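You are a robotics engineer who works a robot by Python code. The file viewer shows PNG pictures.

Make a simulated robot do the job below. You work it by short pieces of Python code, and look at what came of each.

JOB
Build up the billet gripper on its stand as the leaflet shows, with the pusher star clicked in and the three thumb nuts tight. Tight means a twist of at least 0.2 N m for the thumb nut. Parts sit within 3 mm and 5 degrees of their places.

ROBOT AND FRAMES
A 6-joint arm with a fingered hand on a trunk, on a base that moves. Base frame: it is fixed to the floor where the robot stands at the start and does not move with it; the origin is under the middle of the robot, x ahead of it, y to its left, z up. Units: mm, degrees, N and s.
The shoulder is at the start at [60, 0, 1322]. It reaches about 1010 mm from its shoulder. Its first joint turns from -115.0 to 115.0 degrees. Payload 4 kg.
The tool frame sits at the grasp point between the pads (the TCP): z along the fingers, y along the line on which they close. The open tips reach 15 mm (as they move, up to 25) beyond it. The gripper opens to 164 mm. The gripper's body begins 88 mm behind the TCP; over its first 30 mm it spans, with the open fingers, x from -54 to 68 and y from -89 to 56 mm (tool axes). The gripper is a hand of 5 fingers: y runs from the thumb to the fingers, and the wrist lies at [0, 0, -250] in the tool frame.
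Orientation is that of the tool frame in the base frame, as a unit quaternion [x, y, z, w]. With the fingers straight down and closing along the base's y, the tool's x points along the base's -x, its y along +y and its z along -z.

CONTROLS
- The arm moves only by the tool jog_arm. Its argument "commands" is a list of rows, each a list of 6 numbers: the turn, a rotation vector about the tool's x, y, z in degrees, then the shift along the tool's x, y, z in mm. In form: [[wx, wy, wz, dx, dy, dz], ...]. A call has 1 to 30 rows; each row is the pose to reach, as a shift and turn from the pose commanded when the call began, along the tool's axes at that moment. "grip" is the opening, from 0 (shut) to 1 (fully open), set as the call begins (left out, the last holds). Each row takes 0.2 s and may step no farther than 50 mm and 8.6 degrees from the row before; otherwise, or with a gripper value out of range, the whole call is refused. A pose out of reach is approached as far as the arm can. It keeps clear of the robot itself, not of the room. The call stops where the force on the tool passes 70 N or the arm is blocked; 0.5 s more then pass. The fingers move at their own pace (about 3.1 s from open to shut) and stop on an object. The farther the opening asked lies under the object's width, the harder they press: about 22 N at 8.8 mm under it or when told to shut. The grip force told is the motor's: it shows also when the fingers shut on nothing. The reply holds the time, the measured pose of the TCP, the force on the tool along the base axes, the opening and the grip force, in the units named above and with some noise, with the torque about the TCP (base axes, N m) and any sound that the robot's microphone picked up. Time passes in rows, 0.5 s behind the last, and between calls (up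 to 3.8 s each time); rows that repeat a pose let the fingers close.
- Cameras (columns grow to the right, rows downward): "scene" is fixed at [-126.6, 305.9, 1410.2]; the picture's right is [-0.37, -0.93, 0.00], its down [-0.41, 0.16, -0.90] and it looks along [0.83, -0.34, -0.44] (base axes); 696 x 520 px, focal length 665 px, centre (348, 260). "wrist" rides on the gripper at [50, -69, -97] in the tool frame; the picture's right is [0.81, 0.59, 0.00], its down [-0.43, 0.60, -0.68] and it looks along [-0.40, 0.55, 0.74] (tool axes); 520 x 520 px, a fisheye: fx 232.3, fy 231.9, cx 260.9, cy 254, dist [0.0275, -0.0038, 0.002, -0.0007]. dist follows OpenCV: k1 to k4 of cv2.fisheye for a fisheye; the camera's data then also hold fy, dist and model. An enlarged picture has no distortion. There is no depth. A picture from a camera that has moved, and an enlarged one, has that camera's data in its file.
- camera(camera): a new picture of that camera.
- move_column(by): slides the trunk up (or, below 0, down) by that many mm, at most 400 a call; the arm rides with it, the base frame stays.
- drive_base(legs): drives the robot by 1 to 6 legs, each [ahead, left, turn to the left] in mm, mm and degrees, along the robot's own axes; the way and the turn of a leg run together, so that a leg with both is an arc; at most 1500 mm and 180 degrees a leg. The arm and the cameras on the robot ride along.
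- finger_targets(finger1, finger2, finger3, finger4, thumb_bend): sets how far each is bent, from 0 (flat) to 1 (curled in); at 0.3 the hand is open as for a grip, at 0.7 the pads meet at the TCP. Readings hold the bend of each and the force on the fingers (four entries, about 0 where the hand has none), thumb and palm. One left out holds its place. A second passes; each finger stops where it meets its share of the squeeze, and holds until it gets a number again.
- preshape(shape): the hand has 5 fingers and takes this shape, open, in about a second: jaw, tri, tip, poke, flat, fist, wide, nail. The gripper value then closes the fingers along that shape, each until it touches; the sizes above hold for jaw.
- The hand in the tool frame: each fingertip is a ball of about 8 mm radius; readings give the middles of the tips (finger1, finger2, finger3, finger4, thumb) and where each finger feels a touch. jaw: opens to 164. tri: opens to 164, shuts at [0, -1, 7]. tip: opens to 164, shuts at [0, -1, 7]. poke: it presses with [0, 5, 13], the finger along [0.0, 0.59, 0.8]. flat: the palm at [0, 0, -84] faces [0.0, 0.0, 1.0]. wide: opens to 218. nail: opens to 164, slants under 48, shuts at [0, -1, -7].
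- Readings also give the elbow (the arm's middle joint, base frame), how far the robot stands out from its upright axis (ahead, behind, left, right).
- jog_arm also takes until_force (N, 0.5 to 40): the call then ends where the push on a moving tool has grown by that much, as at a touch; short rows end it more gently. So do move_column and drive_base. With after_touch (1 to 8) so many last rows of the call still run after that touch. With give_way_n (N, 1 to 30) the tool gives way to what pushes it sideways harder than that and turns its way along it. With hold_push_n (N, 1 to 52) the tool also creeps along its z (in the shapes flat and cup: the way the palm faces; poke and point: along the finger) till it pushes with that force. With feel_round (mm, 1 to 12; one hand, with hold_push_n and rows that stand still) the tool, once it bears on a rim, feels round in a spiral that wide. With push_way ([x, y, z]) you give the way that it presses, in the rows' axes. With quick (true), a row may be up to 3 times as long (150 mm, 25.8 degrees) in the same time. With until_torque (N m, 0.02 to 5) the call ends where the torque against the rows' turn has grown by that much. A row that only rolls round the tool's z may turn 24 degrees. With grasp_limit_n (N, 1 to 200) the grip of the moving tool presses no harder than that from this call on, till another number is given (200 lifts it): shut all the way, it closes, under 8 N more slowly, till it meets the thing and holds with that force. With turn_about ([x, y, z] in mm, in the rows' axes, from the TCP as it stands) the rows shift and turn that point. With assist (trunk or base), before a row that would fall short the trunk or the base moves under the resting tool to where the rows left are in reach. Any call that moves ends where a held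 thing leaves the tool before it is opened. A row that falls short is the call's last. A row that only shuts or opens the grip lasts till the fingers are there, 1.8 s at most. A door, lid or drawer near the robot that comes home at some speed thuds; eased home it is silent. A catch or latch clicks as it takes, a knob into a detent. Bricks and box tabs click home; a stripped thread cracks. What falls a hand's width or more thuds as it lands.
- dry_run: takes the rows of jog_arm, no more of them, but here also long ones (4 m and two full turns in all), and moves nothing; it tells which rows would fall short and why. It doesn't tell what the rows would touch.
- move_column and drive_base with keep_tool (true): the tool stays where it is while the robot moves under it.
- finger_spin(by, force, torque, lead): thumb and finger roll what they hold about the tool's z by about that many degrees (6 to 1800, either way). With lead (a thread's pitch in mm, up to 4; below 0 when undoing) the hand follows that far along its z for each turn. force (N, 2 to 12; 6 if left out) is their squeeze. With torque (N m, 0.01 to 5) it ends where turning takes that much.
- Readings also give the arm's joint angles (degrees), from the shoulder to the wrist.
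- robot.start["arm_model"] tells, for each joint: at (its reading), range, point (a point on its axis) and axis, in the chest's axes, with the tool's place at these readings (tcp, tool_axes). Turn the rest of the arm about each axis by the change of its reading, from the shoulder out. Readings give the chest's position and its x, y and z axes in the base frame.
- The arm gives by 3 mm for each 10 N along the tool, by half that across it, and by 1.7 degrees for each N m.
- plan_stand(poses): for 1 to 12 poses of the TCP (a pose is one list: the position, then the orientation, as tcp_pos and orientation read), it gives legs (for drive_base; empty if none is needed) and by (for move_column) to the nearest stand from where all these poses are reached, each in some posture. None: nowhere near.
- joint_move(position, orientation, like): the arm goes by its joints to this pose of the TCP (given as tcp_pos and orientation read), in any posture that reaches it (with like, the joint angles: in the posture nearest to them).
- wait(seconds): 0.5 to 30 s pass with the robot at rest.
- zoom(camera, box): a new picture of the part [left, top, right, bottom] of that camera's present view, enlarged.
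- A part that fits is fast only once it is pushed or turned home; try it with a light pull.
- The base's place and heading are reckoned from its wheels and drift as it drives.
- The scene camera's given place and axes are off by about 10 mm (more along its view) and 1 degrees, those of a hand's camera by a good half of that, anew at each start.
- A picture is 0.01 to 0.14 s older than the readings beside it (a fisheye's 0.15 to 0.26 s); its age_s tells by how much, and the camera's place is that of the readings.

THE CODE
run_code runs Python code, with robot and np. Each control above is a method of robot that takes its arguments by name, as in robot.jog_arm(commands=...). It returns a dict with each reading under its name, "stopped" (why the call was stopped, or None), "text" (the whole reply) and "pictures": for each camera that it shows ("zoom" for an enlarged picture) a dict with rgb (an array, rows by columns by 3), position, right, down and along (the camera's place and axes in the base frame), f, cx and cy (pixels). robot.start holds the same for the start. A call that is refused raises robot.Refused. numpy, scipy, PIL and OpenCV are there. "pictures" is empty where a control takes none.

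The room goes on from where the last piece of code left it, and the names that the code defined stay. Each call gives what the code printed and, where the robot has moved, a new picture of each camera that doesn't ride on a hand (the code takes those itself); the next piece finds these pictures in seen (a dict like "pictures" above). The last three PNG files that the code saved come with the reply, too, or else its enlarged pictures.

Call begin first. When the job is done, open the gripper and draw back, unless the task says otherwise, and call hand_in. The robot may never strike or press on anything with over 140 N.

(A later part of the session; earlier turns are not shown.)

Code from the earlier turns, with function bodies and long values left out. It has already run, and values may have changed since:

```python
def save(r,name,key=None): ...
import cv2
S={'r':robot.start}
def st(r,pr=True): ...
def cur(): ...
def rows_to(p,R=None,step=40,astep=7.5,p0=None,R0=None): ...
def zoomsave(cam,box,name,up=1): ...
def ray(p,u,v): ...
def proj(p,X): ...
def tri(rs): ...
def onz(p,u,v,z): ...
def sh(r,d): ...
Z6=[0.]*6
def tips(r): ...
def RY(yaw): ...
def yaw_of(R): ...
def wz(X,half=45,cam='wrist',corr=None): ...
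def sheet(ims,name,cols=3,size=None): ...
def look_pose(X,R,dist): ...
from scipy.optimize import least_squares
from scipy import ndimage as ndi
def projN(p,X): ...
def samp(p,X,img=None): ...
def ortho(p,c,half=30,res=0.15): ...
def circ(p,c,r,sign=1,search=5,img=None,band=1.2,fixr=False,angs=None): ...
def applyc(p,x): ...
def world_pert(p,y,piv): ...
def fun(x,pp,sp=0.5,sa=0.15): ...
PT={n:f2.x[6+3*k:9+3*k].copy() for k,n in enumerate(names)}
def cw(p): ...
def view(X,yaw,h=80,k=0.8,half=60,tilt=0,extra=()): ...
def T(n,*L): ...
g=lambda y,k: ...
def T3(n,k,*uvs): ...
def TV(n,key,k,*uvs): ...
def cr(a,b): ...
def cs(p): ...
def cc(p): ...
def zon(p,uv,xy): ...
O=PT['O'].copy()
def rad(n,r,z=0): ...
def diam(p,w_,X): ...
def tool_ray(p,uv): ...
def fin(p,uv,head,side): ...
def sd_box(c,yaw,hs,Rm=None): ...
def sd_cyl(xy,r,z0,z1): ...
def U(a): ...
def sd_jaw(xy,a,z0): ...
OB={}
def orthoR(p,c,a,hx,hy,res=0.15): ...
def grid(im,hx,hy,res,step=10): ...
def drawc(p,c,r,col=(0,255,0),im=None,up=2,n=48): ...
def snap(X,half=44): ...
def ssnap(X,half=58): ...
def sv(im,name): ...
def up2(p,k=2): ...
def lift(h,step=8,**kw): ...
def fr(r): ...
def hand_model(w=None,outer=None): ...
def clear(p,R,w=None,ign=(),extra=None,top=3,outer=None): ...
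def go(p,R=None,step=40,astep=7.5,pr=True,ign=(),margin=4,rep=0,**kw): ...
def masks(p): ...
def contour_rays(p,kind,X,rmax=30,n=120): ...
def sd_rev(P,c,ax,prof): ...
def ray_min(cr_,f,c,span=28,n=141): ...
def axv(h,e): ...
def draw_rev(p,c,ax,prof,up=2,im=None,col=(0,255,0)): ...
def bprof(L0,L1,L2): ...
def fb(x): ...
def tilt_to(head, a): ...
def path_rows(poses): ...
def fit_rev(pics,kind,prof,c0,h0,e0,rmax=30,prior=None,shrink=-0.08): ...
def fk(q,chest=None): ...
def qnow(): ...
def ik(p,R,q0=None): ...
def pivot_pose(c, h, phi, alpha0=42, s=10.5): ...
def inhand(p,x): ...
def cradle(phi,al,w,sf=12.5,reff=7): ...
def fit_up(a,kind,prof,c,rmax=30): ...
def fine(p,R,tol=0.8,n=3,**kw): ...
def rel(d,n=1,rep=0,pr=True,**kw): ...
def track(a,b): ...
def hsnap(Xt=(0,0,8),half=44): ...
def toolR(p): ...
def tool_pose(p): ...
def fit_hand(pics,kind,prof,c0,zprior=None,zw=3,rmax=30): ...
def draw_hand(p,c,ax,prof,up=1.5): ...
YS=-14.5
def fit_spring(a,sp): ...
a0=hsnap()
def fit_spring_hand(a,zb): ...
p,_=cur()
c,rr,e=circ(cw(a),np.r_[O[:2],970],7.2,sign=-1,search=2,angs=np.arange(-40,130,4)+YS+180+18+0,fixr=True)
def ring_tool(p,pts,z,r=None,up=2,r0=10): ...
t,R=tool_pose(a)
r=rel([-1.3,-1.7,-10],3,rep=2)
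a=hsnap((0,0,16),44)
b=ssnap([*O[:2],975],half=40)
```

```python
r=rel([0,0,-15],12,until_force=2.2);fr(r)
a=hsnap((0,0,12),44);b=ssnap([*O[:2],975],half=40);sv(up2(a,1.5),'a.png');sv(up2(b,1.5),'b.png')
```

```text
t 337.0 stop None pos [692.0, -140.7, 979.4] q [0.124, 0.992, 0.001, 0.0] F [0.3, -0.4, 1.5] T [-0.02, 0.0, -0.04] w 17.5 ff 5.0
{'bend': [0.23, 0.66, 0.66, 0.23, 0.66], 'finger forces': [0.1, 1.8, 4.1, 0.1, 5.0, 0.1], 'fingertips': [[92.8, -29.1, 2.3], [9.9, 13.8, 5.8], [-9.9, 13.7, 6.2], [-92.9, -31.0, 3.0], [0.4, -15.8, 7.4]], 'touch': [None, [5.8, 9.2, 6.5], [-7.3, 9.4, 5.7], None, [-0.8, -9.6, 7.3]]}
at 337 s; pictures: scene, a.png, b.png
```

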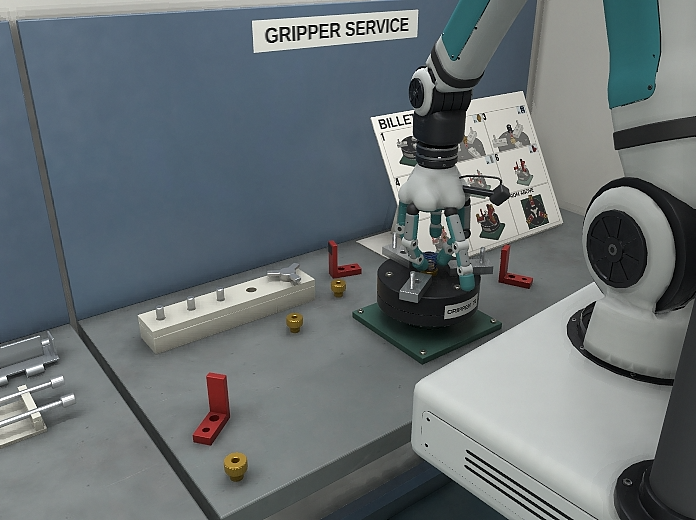

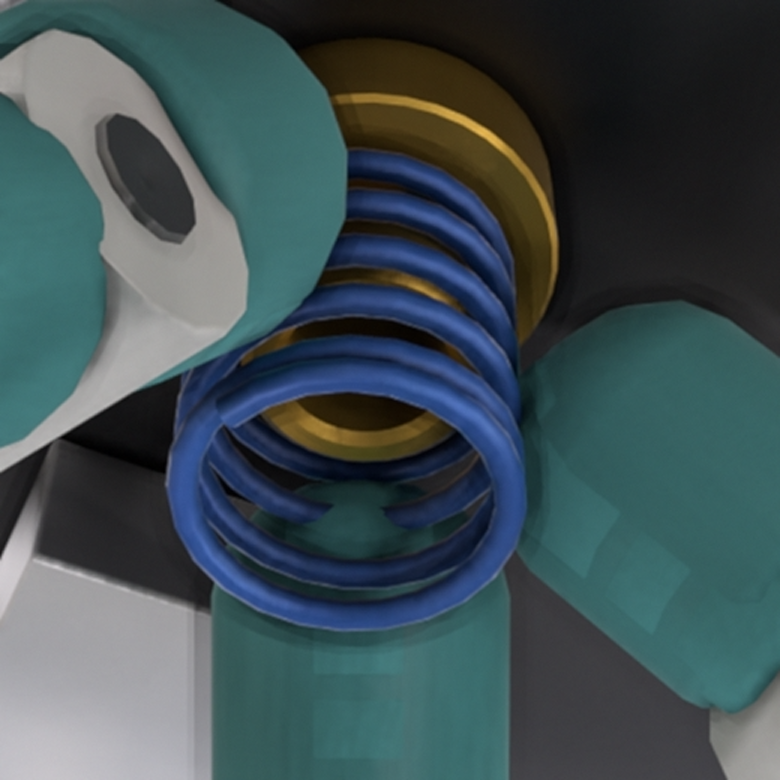

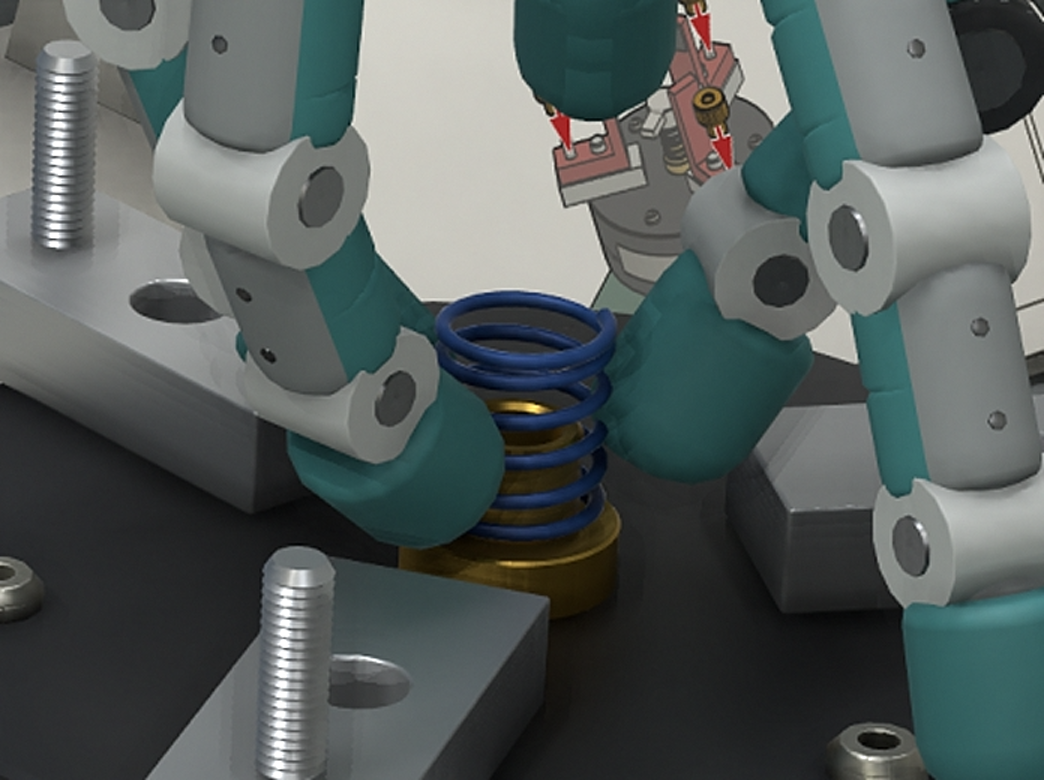

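```python
r=st(robot.jog_arm(commands=[Z6]*3,grip=29/164,grasp_limit_n=10));r=st(robot.wait(seconds=1));S['extra']=None
r=rel([0,0,12],4,pr=False);r=rel([0,0,45],4)
OB['spring']=sd_cyl(O,11,958,983)
b=ssnap([*O[:2],975],half=40);sv(up2(b,1.2),'b.png')
print('spring top',zon(b,(348,260),O))
stc=np.r_[PT['star'][:2],912.3]
print([clear(np.r_[stc[:2],914.],RY(YS),38,['star','rack'],outer=o) for o in(94,118)])
go([*stc[:2],1036],RY(YS),grip=38/164,pr=False)
go([*stc[:2],960],RY(YS),step=25,pr=False)
r=go([*stc[:2],940],RY(YS),step=10,rep=2)
a=snap(stc,half=62);sv(grid(orthoR(cw(a),stc,15.5,42,42,0.1),42,42,0.1),'a.png');sv(up2(a,1.5),'c.png')
```

```text
t 338.9 stop None pos [691.9, -140.6, 979.0] q [0.124, 0.992, 0.001, 0.0] F [-0.1, 0.4, -0.4] T [0.03, 0.03, -0.01] w 28.2 ff 0.0
t 339.9 stop None pos [691.9, -140.6, 979.0] q [0.124, 0.992, 0.001, 0.0] F [-0.1, 0.3, 0.4] T [0.0, -0.02, 0.03] w 28.2 ff 0.2
t 342.3 stop None pos [692.0, -140.7, 1034.8] q [0.124, 0.992, 0.001, 0.001] F [0.2, 0.1, -1.3] T [-0.02, -0.01, 0.0] w 28.2 ff 0.2
spring top [ 692.73873756 -139.24093873  975.4034381 ]
[[(17.1, 'nutA'), (36.9, 'jawM'), (38.3, 'table')], [(32.0, 'nutA'), (35.4, 'jawM'), (39.0, 'table')]]
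t 346.5 stop None pos [849.9, 44.6, 939.8] q [0.127, 0.992, 0.002, 0.001] F [0.2, 0.7, -0.3] T [0.0, 0.02, -0.01] w 37.0 ff 0.1
at 347 s; pictures: scene, b.png, a.png, c.png
```

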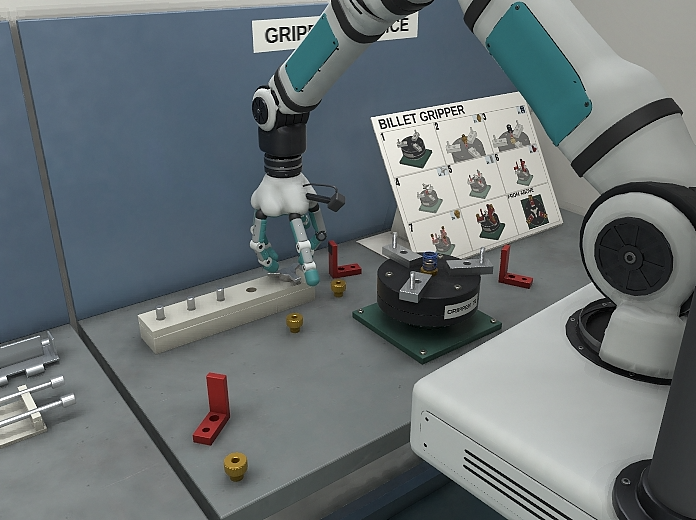

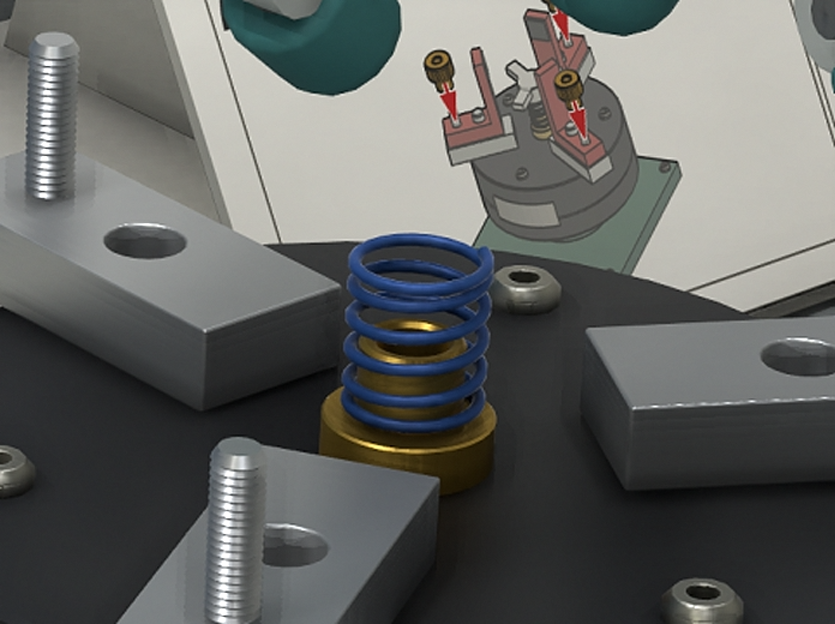

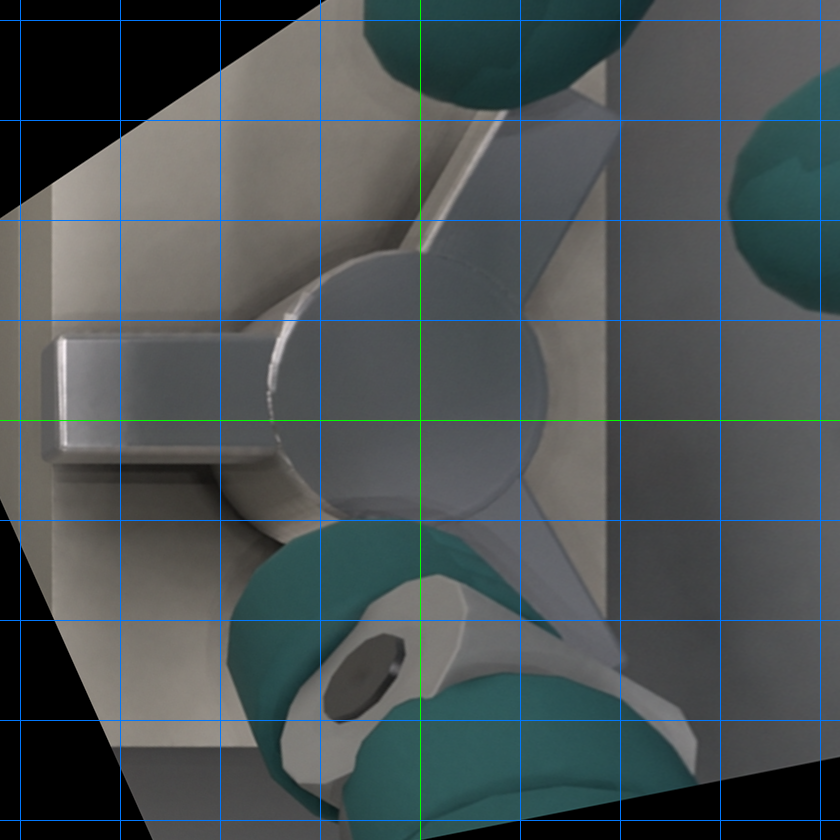

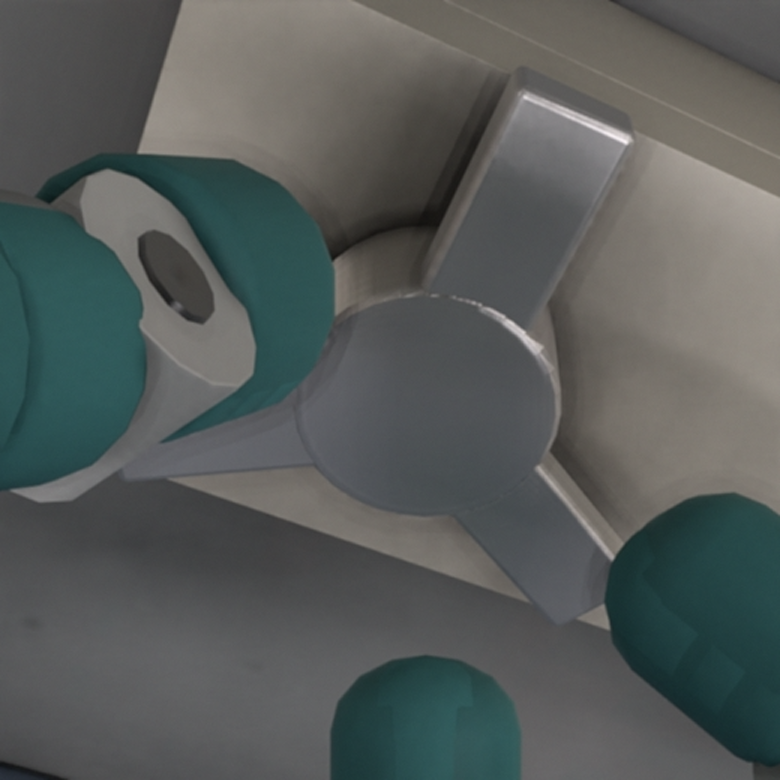

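```python
def draw_tips(p,im,up):
    t,R=tool_pose(p)
    for q in S['r']['fingertips']:
        X=t+R.apply(q);u=projN(cc(p),X)*up;rr=8*p['f']/((X-cc(p)['position'])@cc(p)['along'])*up
        cv2.circle(im,(int(u[0]),int(u[1])),int(rr),(255,255,0),1)
    return im
for d in([0,0,0],[0,0,6],[0,0,-6],[0,0,-8]):
    r=rel(d,1,rep=2,pr=False);a=snap(stc,half=50)
    c,rr,e=circ(cw(a),stc+[-1.8,2.9,0],13.6,sign=0,search=2.5,angs=np.r_[np.arange(-25,55,4),np.arange(100,175,4)]);print(r['tcp_pos'],r['orientation'],(c-stc).round(1),round(rr,2),round(e,2),r['chest position'],r['chest axes'][2])
b=ssnap(stc+[0,0,10]);sv(draw_tips(b,drawc(b,stc,13.6),2),'b.png');sv(draw_tips(a,drawc(a,c,rr),2),'a.png')
```

```text
[850.1, 44.7, 939.9] [0.127, 0.992, 0.002, 0.001] [-1.8  1.4  0. ] 14.45 0.05 [219.5, -166.2, 1175.6] [0.0016, 0.0014, 1.0]
[849.7, 43.5, 946.0] [0.127, 0.992, 0.002, 0.001] [0.7 1.6 0. ] 13.62 0.1 [219.5, -166.2, 1175.6] [0.0016, 0.0014, 1.0]
[849.8, 44.9, 939.4] [0.127, 0.992, 0.002, 0.001] [0.6 1.1 0. ] 13.74 0.08 [219.5, -166.2, 1175.6] [0.0016, 0.0014, 1.0]
[850.2, 45.7, 932.5] [0.127, 0.992, 0.002, 0.001] [-0.1  0.8  0. ] 13.8 0.08 [219.5, -166.2, 1175.6] [0.0016, 0.0014, 1.0]
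at 349 s; pictures: scene, b.png, a.png
```

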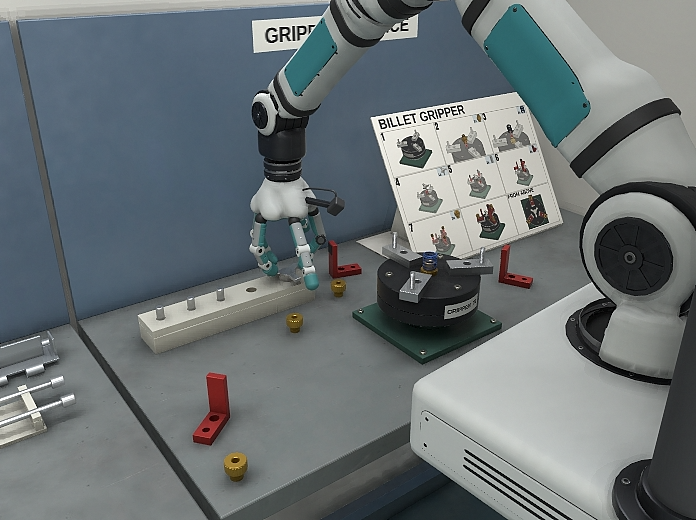

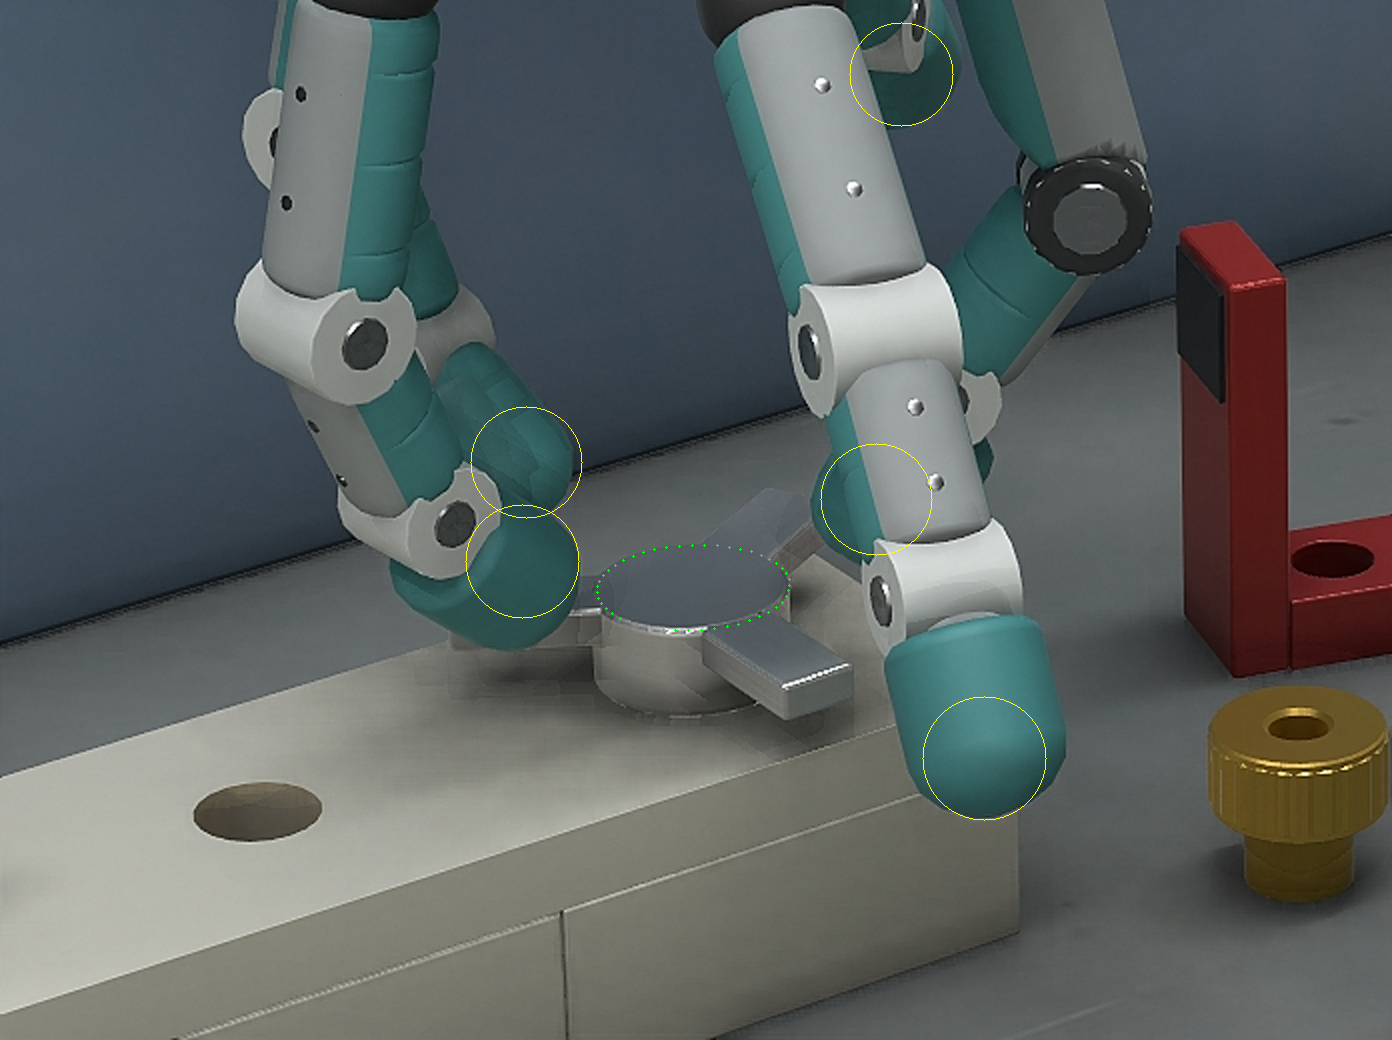

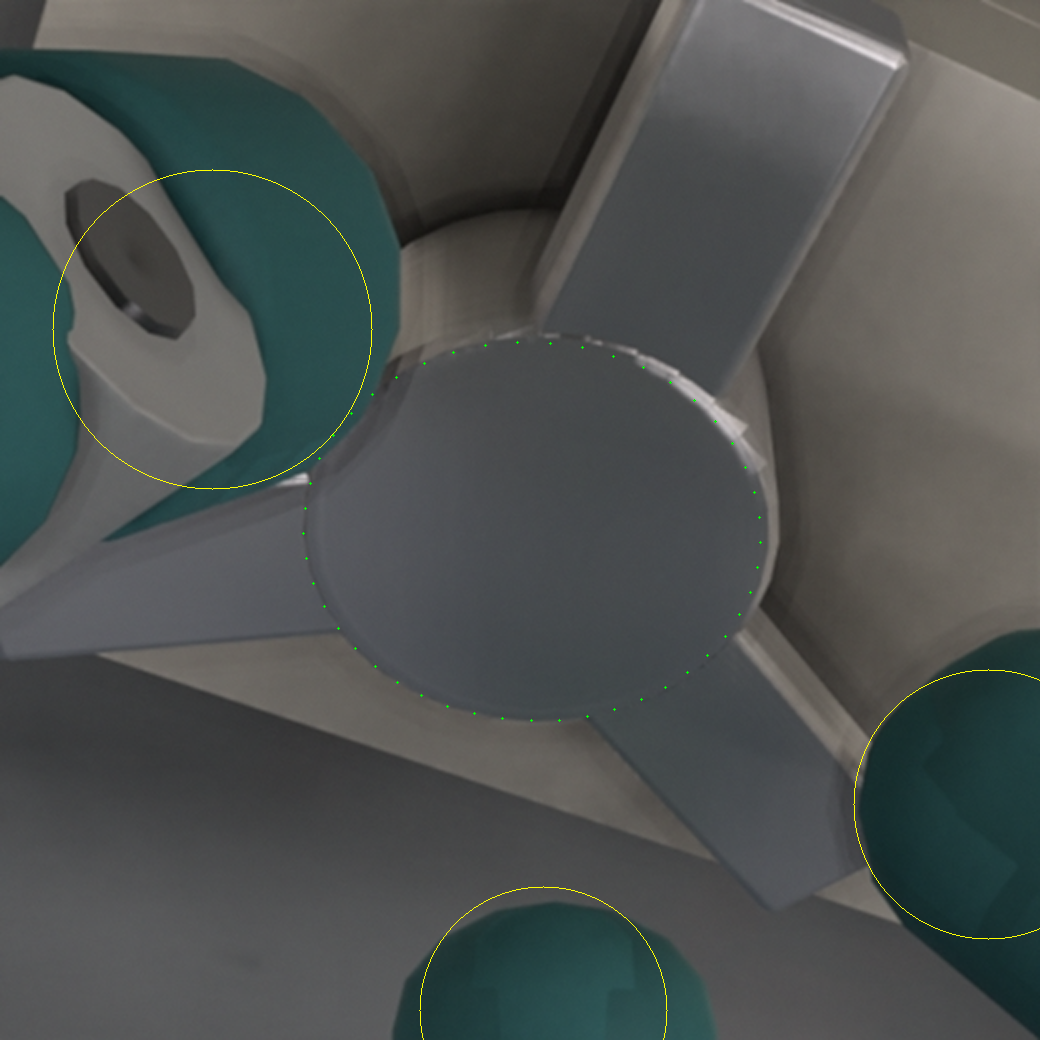

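```python
r=go([850.8,45.0,918],RY(YS),step=7,ign=['star','rack'],rep=1)
r=rel([0,0,-7],8,until_force=3);fr(r)
r=st(robot.wait(seconds=0.5));print(r['mean force'])
r=st(robot.jog_arm(commands=[Z6]*3,grip=10/164,grasp_limit_n=10));fr(r);print(r['mean force'])
a0=hsnap((0,0,4),55)
r=rel([0,0,14],7);fr(r)
a=hsnap((0,0,4),55);b=ssnap(stc+[0,0,10]);sheet([up2(a0,1.5),up2(a,1.5)],'a.png',2);sv(up2(b,1.5),'b.png')
```

```text
t 350.3 stop None pos [850.2, 44.7, 917.5] q [0.124, 0.992, 0.002, 0.0] F [-0.5, -0.4, 0.4] T [0.0, 0.03, -0.01] w 37.0 ff 0.1
t 351.8 stop stopped in row 5: the force on the tool changed by as much as was asked; the commanded pose now lies on the row's line, as far along as the tool got pos [851.2, 44.4, 914.9] q [0.124, 0.992, 0.002, 0.0] F [0.7, 0.4, 0.8] T [-0.02, 0.0, -0.01] w 38.6 ff 0.0
{'bend': [0.0, 0.61, 0.61, 0.0, 0.61], 'finger forces': [0.0, 0.0, 0.1, 0.0, 0.1, 0.1], 'fingertips': [[113.3, -35.9, -10.8], [15.6, 21.4, 6.2], [-16.4, 21.5, 5.8], [-112.7, -37.2, -10.3], [-0.5, -26.7, 5.9]], 'touch': None}
t 352.3 stop None pos [851.3, 44.3, 915.0] q [0.124, 0.992, 0.002, 0.0] F [0.1, 0.5, 0.0] T [0.01, 0.03, 0.05] w 38.8 ff 0.0
[-0.27, 0.38, 0.23]
t 353.6 stop None pos [851.2, 44.2, 914.8] q [0.124, 0.992, 0.002, 0.0] F [-0.2, -0.6, 0.2] T [0.0, 0.0, -0.01] w 27.5 ff 9.5
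{'bend': [0.15, 0.64, 0.65, 0.14, 0.63], 'finger forces': [0.0, 5.3, 4.2, 0.0, 7.0, 0.0], 'fingertips': [[103.7, -33.6, -3.7], [13.1, 15.8, 5.8], [-12.5, 16.3, 5.8], [-102.9, -34.5, -2.6], [-0.5, -18.9, 5.2]], 'touch': [None, [7.9, 13.3, 6.5], [-7.7, 13.1, 5.9], None, [1.5, -13.4, 5.5]]}
[-0.16, 0.3, 0.65]
t 355.3 stop None pos [851.3, 44.7, 929.8] q [0.124, 0.992, 0.002, 0.0] F [-0.5, 0.6, -0.5] T [0.03, 0.03, 0.02] w 26.7 ff 9.6
{'bend': [0.27, 0.64, 0.65, 0.23, 0.63], 'finger forces': [0.0, 6.6, 4.9, 0.1, 7.1, 0.0], 'fingertips': [[89.5, -28.8, 6.0], [12.1, 15.8, 6.1], [-12.5, 16.3, 5.8], [-94.5, -31.9, 4.1], [-0.5, -18.9, 5.2]], 'touch': [None, [8.2, 13.2, 6.7], [-6.6, 13.9, 5.5], None, [1.4, -13.2, 6.0]]}
at 355 s; pictures: scene, a.png, b.png
```

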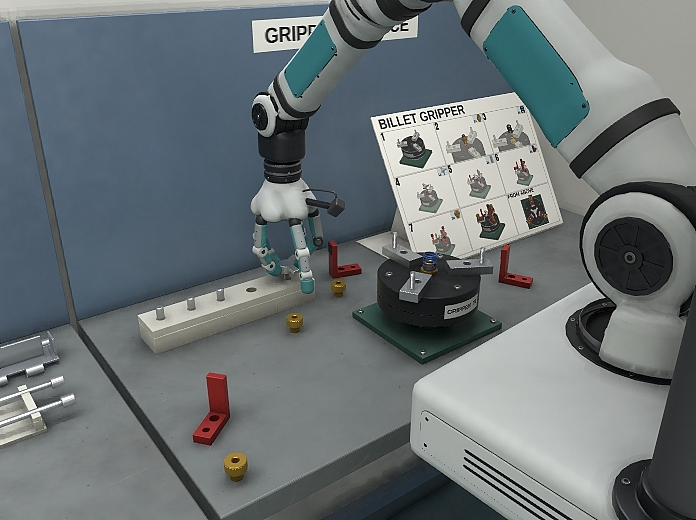

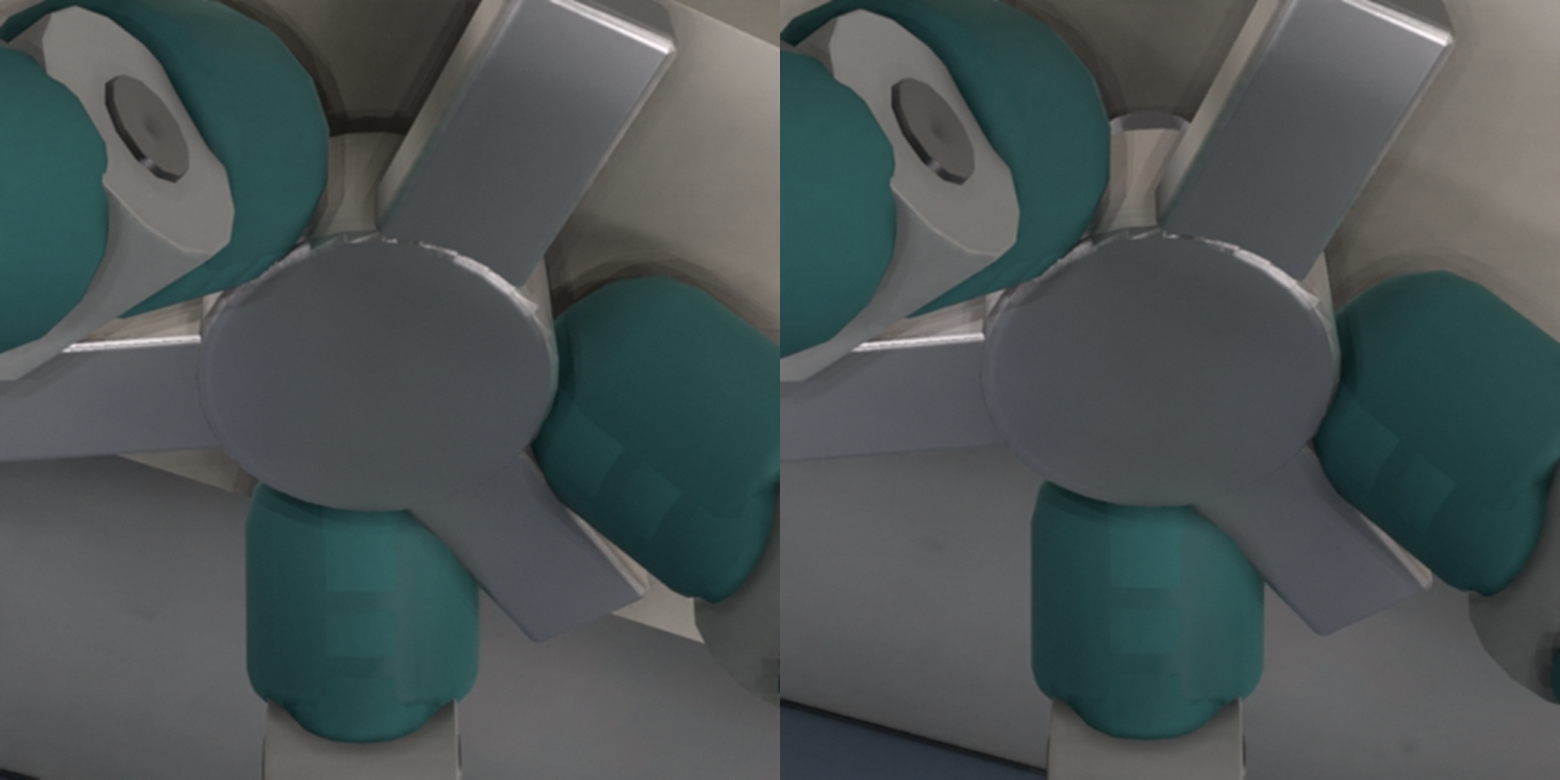

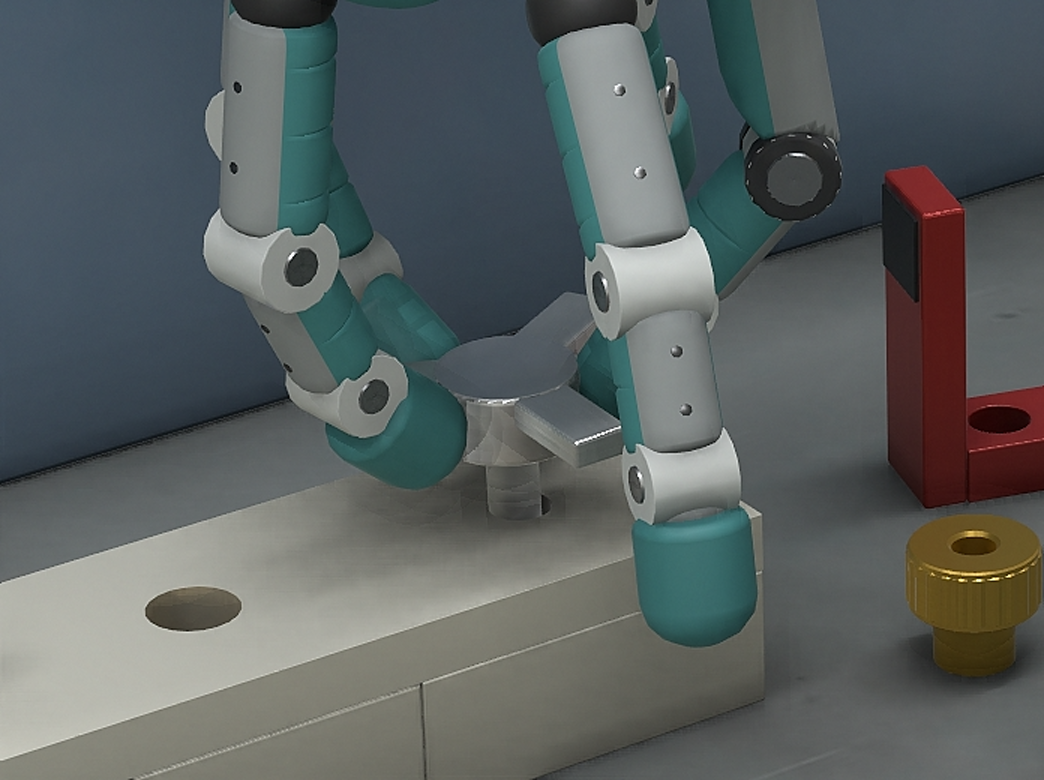

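```python
def hubpos(a,z=2.5):
    t,R=tool_pose(a);c0=t+R.apply([-0.5,0.5,z])
    c,rr,e=circ(cw(a),c0,13.7,sign=0,search=2.5,fixr=True,angs=np.r_[np.arange(-25,55,4),np.arange(100,175,4)]);return R.inv().apply(c-t).round(2),round(e,2)
def shiftpx(a,b,box):
    g=lambda p:p['rgb'][box[1]:box[3],box[0]:box[2]].astype(np.float32).mean(2)
    A,B=g(a),g(b);m=12;res=cv2.matchTemplate(cv2.Laplacian(cv2.GaussianBlur(B,(0,0),1.2),-1),cv2.Laplacian(cv2.GaussianBlur(A,(0,0),1.2),-1)[m:-m,m:-m],cv2.TM_CCOEFF_NORMED);_,v,_,l=cv2.minMaxLoc(res);return l[0]-m,l[1]-m,round(v,2)
print(hubpos(a0),hubpos(a))
for k in range(2):
    r=st(robot.jog_arm(commands=[[0,0,0,0,0,float(z)] for z in [3,6,8,6,3,0,-3,-5,-3,0]*3]));a1=hsnap((0,0,4),55);print(hubpos(a1),shiftpx(a,a1,(130,150,380,350)));fr(r)
```

```text
(array([-1.14,  3.08,  2.51]), 0.27) (array([1.29, 3.48, 2.51]), 0.16)
t 361.7 stop None pos [851.2, 44.7, 929.6] q [0.124, 0.992, 0.002, 0.0] F [-0.5, -0.5, -0.4] T [-0.04, -0.01, -0.03] w 25.5 ff 10.3
(array([1.35, 3.26, 2.51]), 0.19) (-3, 3, 0.62)
{'bend': [0.27, 0.64, 0.64, 0.26, 0.64], 'finger forces': [0.1, 9.0, 6.4, 0.1, 6.4, 0.0], 'fingertips': [[89.5, -28.8, 6.0], [12.1, 15.8, 6.1], [-12.5, 16.3, 5.8], [-89.4, -29.6, 5.1], [0.1, -18.5, 5.8]], 'touch': [None, [7.8, 15.1, 5.5], [-5.9, 15.3, 6.1], None, [1.5, -13.1, 5.5]]}
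t 368.2 stop None pos [850.6, 44.5, 929.6] q [0.124, 0.992, 0.001, 0.0] F [-0.4, -0.3, -0.5] T [-0.02, 0.03, -0.01] w 25.8 ff 9.8
(array([-0.26,  2.95,  2.5 ]), 0.23) (-4, 0, 0.67)
{'bend': [0.27, 0.64, 0.65, 0.26, 0.64], 'finger forces': [0.1, 9.2, 7.2, 0.0, 5.7, 0.1], 'fingertips': [[89.5, -28.8, 6.0], [12.1, 15.8, 6.1], [-12.5, 16.3, 5.8], [-89.4, -29.6, 5.1], [0.1, -18.5, 5.8]], 'touch': [None, [7.5, 14.8, 5.5], [-6.5, 14.8, 6.4], None, [1.5, -14.4, 6.5]]}
at 368 s; pictures: scene, 522_zoom.png, 524_zoom.png
```

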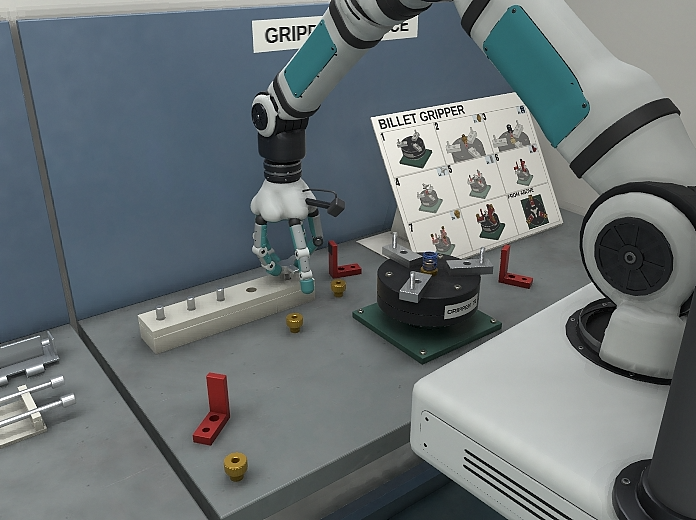

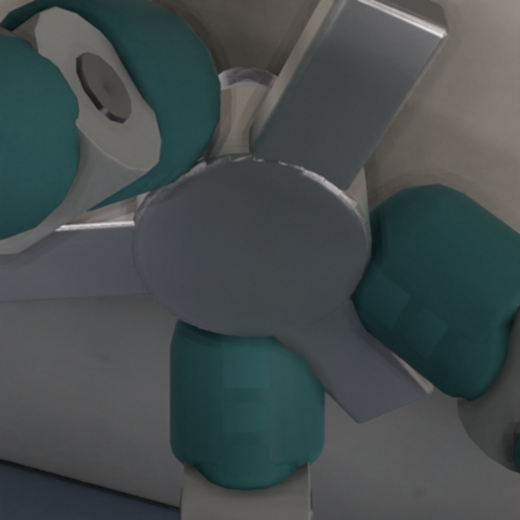

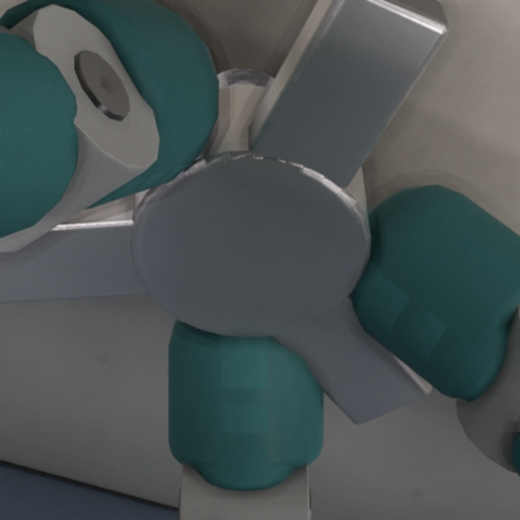

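```python
r=rel([0,0,40],10);fr(r)
a1=hsnap((0,0,18),62);b=ssnap(np.array(r['tcp_pos'])-[0,0,25]);sv(up2(a1,1.5),'a.png');sv(up2(b,2),'b.png')
```

```text
t 370.5 stop None pos [850.8, 43.0, 969.8] q [0.124, 0.992, 0.002, 0.0] F [-0.2, 0.1, 0.0] T [-0.01, 0.02, -0.02] w 25.9 ff 10.2
{'bend': [0.27, 0.64, 0.65, 0.26, 0.64], 'finger forces': [0.0, 9.4, 7.0, 0.0, 5.7, 0.0], 'fingertips': [[89.5, -28.8, 6.0], [12.1, 15.8, 6.1], [-12.5, 16.3, 5.8], [-89.4, -29.6, 5.1], [0.1, -18.5, 5.8]], 'touch': [None, [6.8, 13.8, 5.4], [-5.8, 14.7, 6.0], None, [1.2, -14.1, 6.8]]}
at 371 s; pictures: scene, a.png, b.png
```

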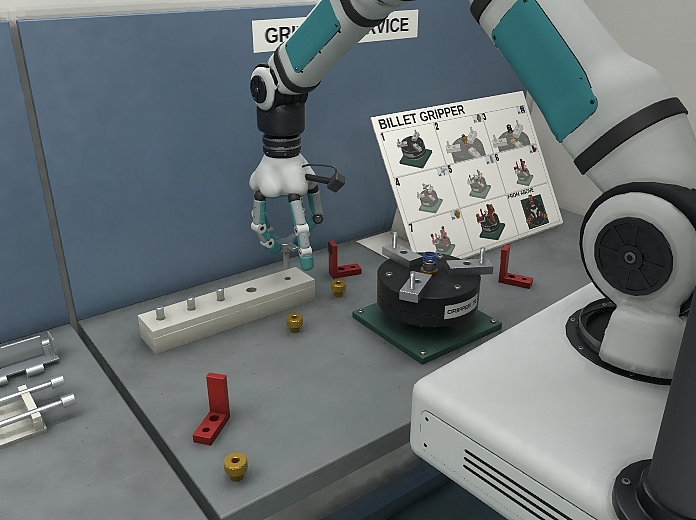

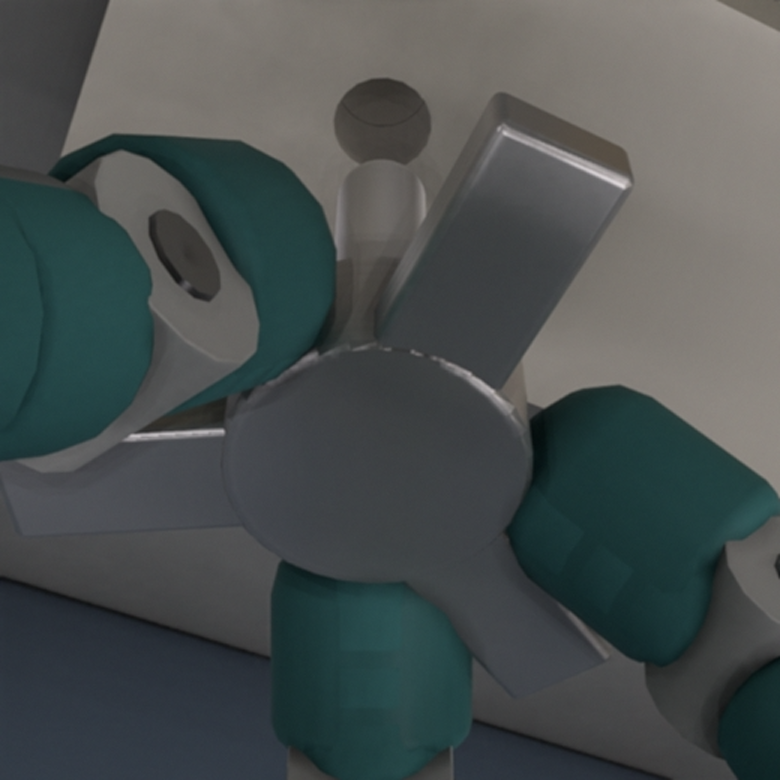

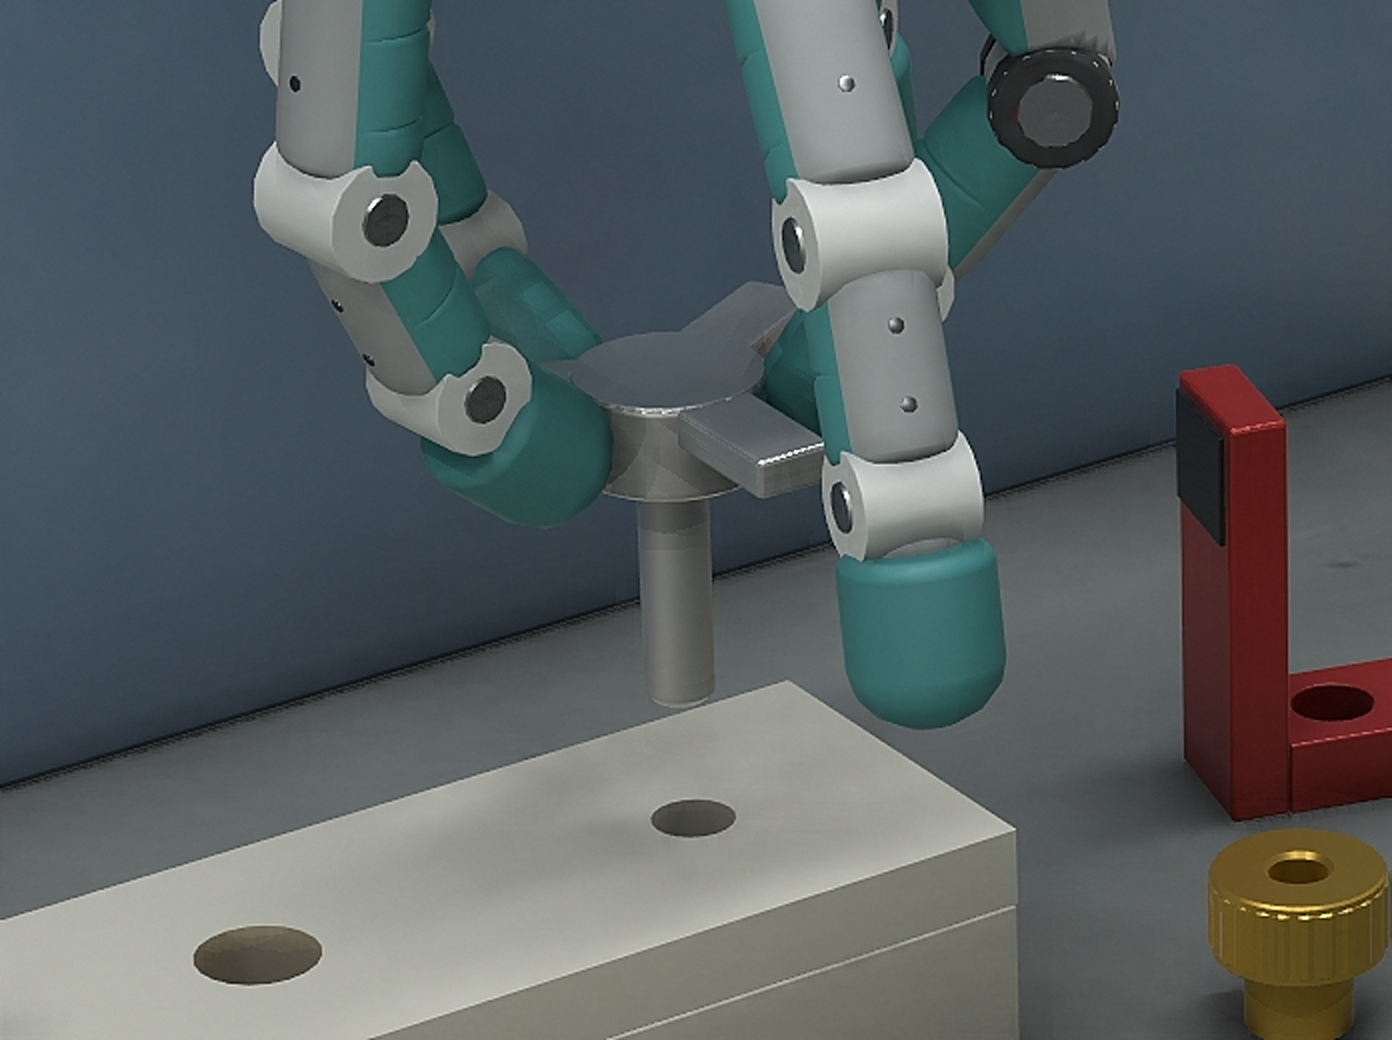

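```python
t=np.array(S['r']['tcp_pos']);print('hub top',zon(b,(667/2,372/2),t)-t,'tip',zon(b,(681/2,693/2),t)-t,'rack hole',zon(b,(693/2,818/2),stc))
del OB['star'];S['extra']=np.array([[0,0,46,5],[0,0,30,5]])
go([*t[:2],1062],RY(YS),step=12,pr=False)
r=go([692.6,-139.3,1062],RY(YS),step=12);fr(r)
r=go([692.6,-139.3,1040],RY(YS),step=8,rep=2,margin=2)
a=hsnap((0,0,52),44);b=ssnap([*O[:2],990],half=44);sv(up2(a,2),'a.png');sv(up2(b,2),'b.png')
```

```text
hub top [ 0.77617715  2.8556086  -1.95081243] tip [  0.7150143    2.62816943 -51.5231365 ] rack hole [851.07329883  44.68999453 898.49755911]
t 377.0 stop None pos [694.9, -139.1, 1063.0] q [0.127, 0.992, -0.003, -0.001] F [-0.2, -0.2, -1.1] T [0.02, -0.01, -0.01] w 26.4 ff 10.2
{'bend': [0.27, 0.64, 0.64, 0.26, 0.64], 'finger forces': [0.0, 9.2, 6.3, 0.1, 6.2, 0.0], 'fingertips': [[89.5, -28.8, 6.0], [12.1, 15.8, 6.1], [-12.5, 16.3, 5.8], [-89.4, -29.6, 5.1], [0.1, -18.5, 5.8]], 'touch': [None, [7.4, 14.0, 5.4], [-6.0, 15.3, 6.3], None, [1.0, -13.0, 6.1]]}
t 378.0 stop None pos [693.7, -138.0, 1041.2] q [0.124, 0.992, 0.001, 0.0] F [0.4, 0.1, -0.8] T [0.01, 0.0, 0.0] w 26.4 ff 9.9
at 378 s; pictures: scene, a.png, b.png
```

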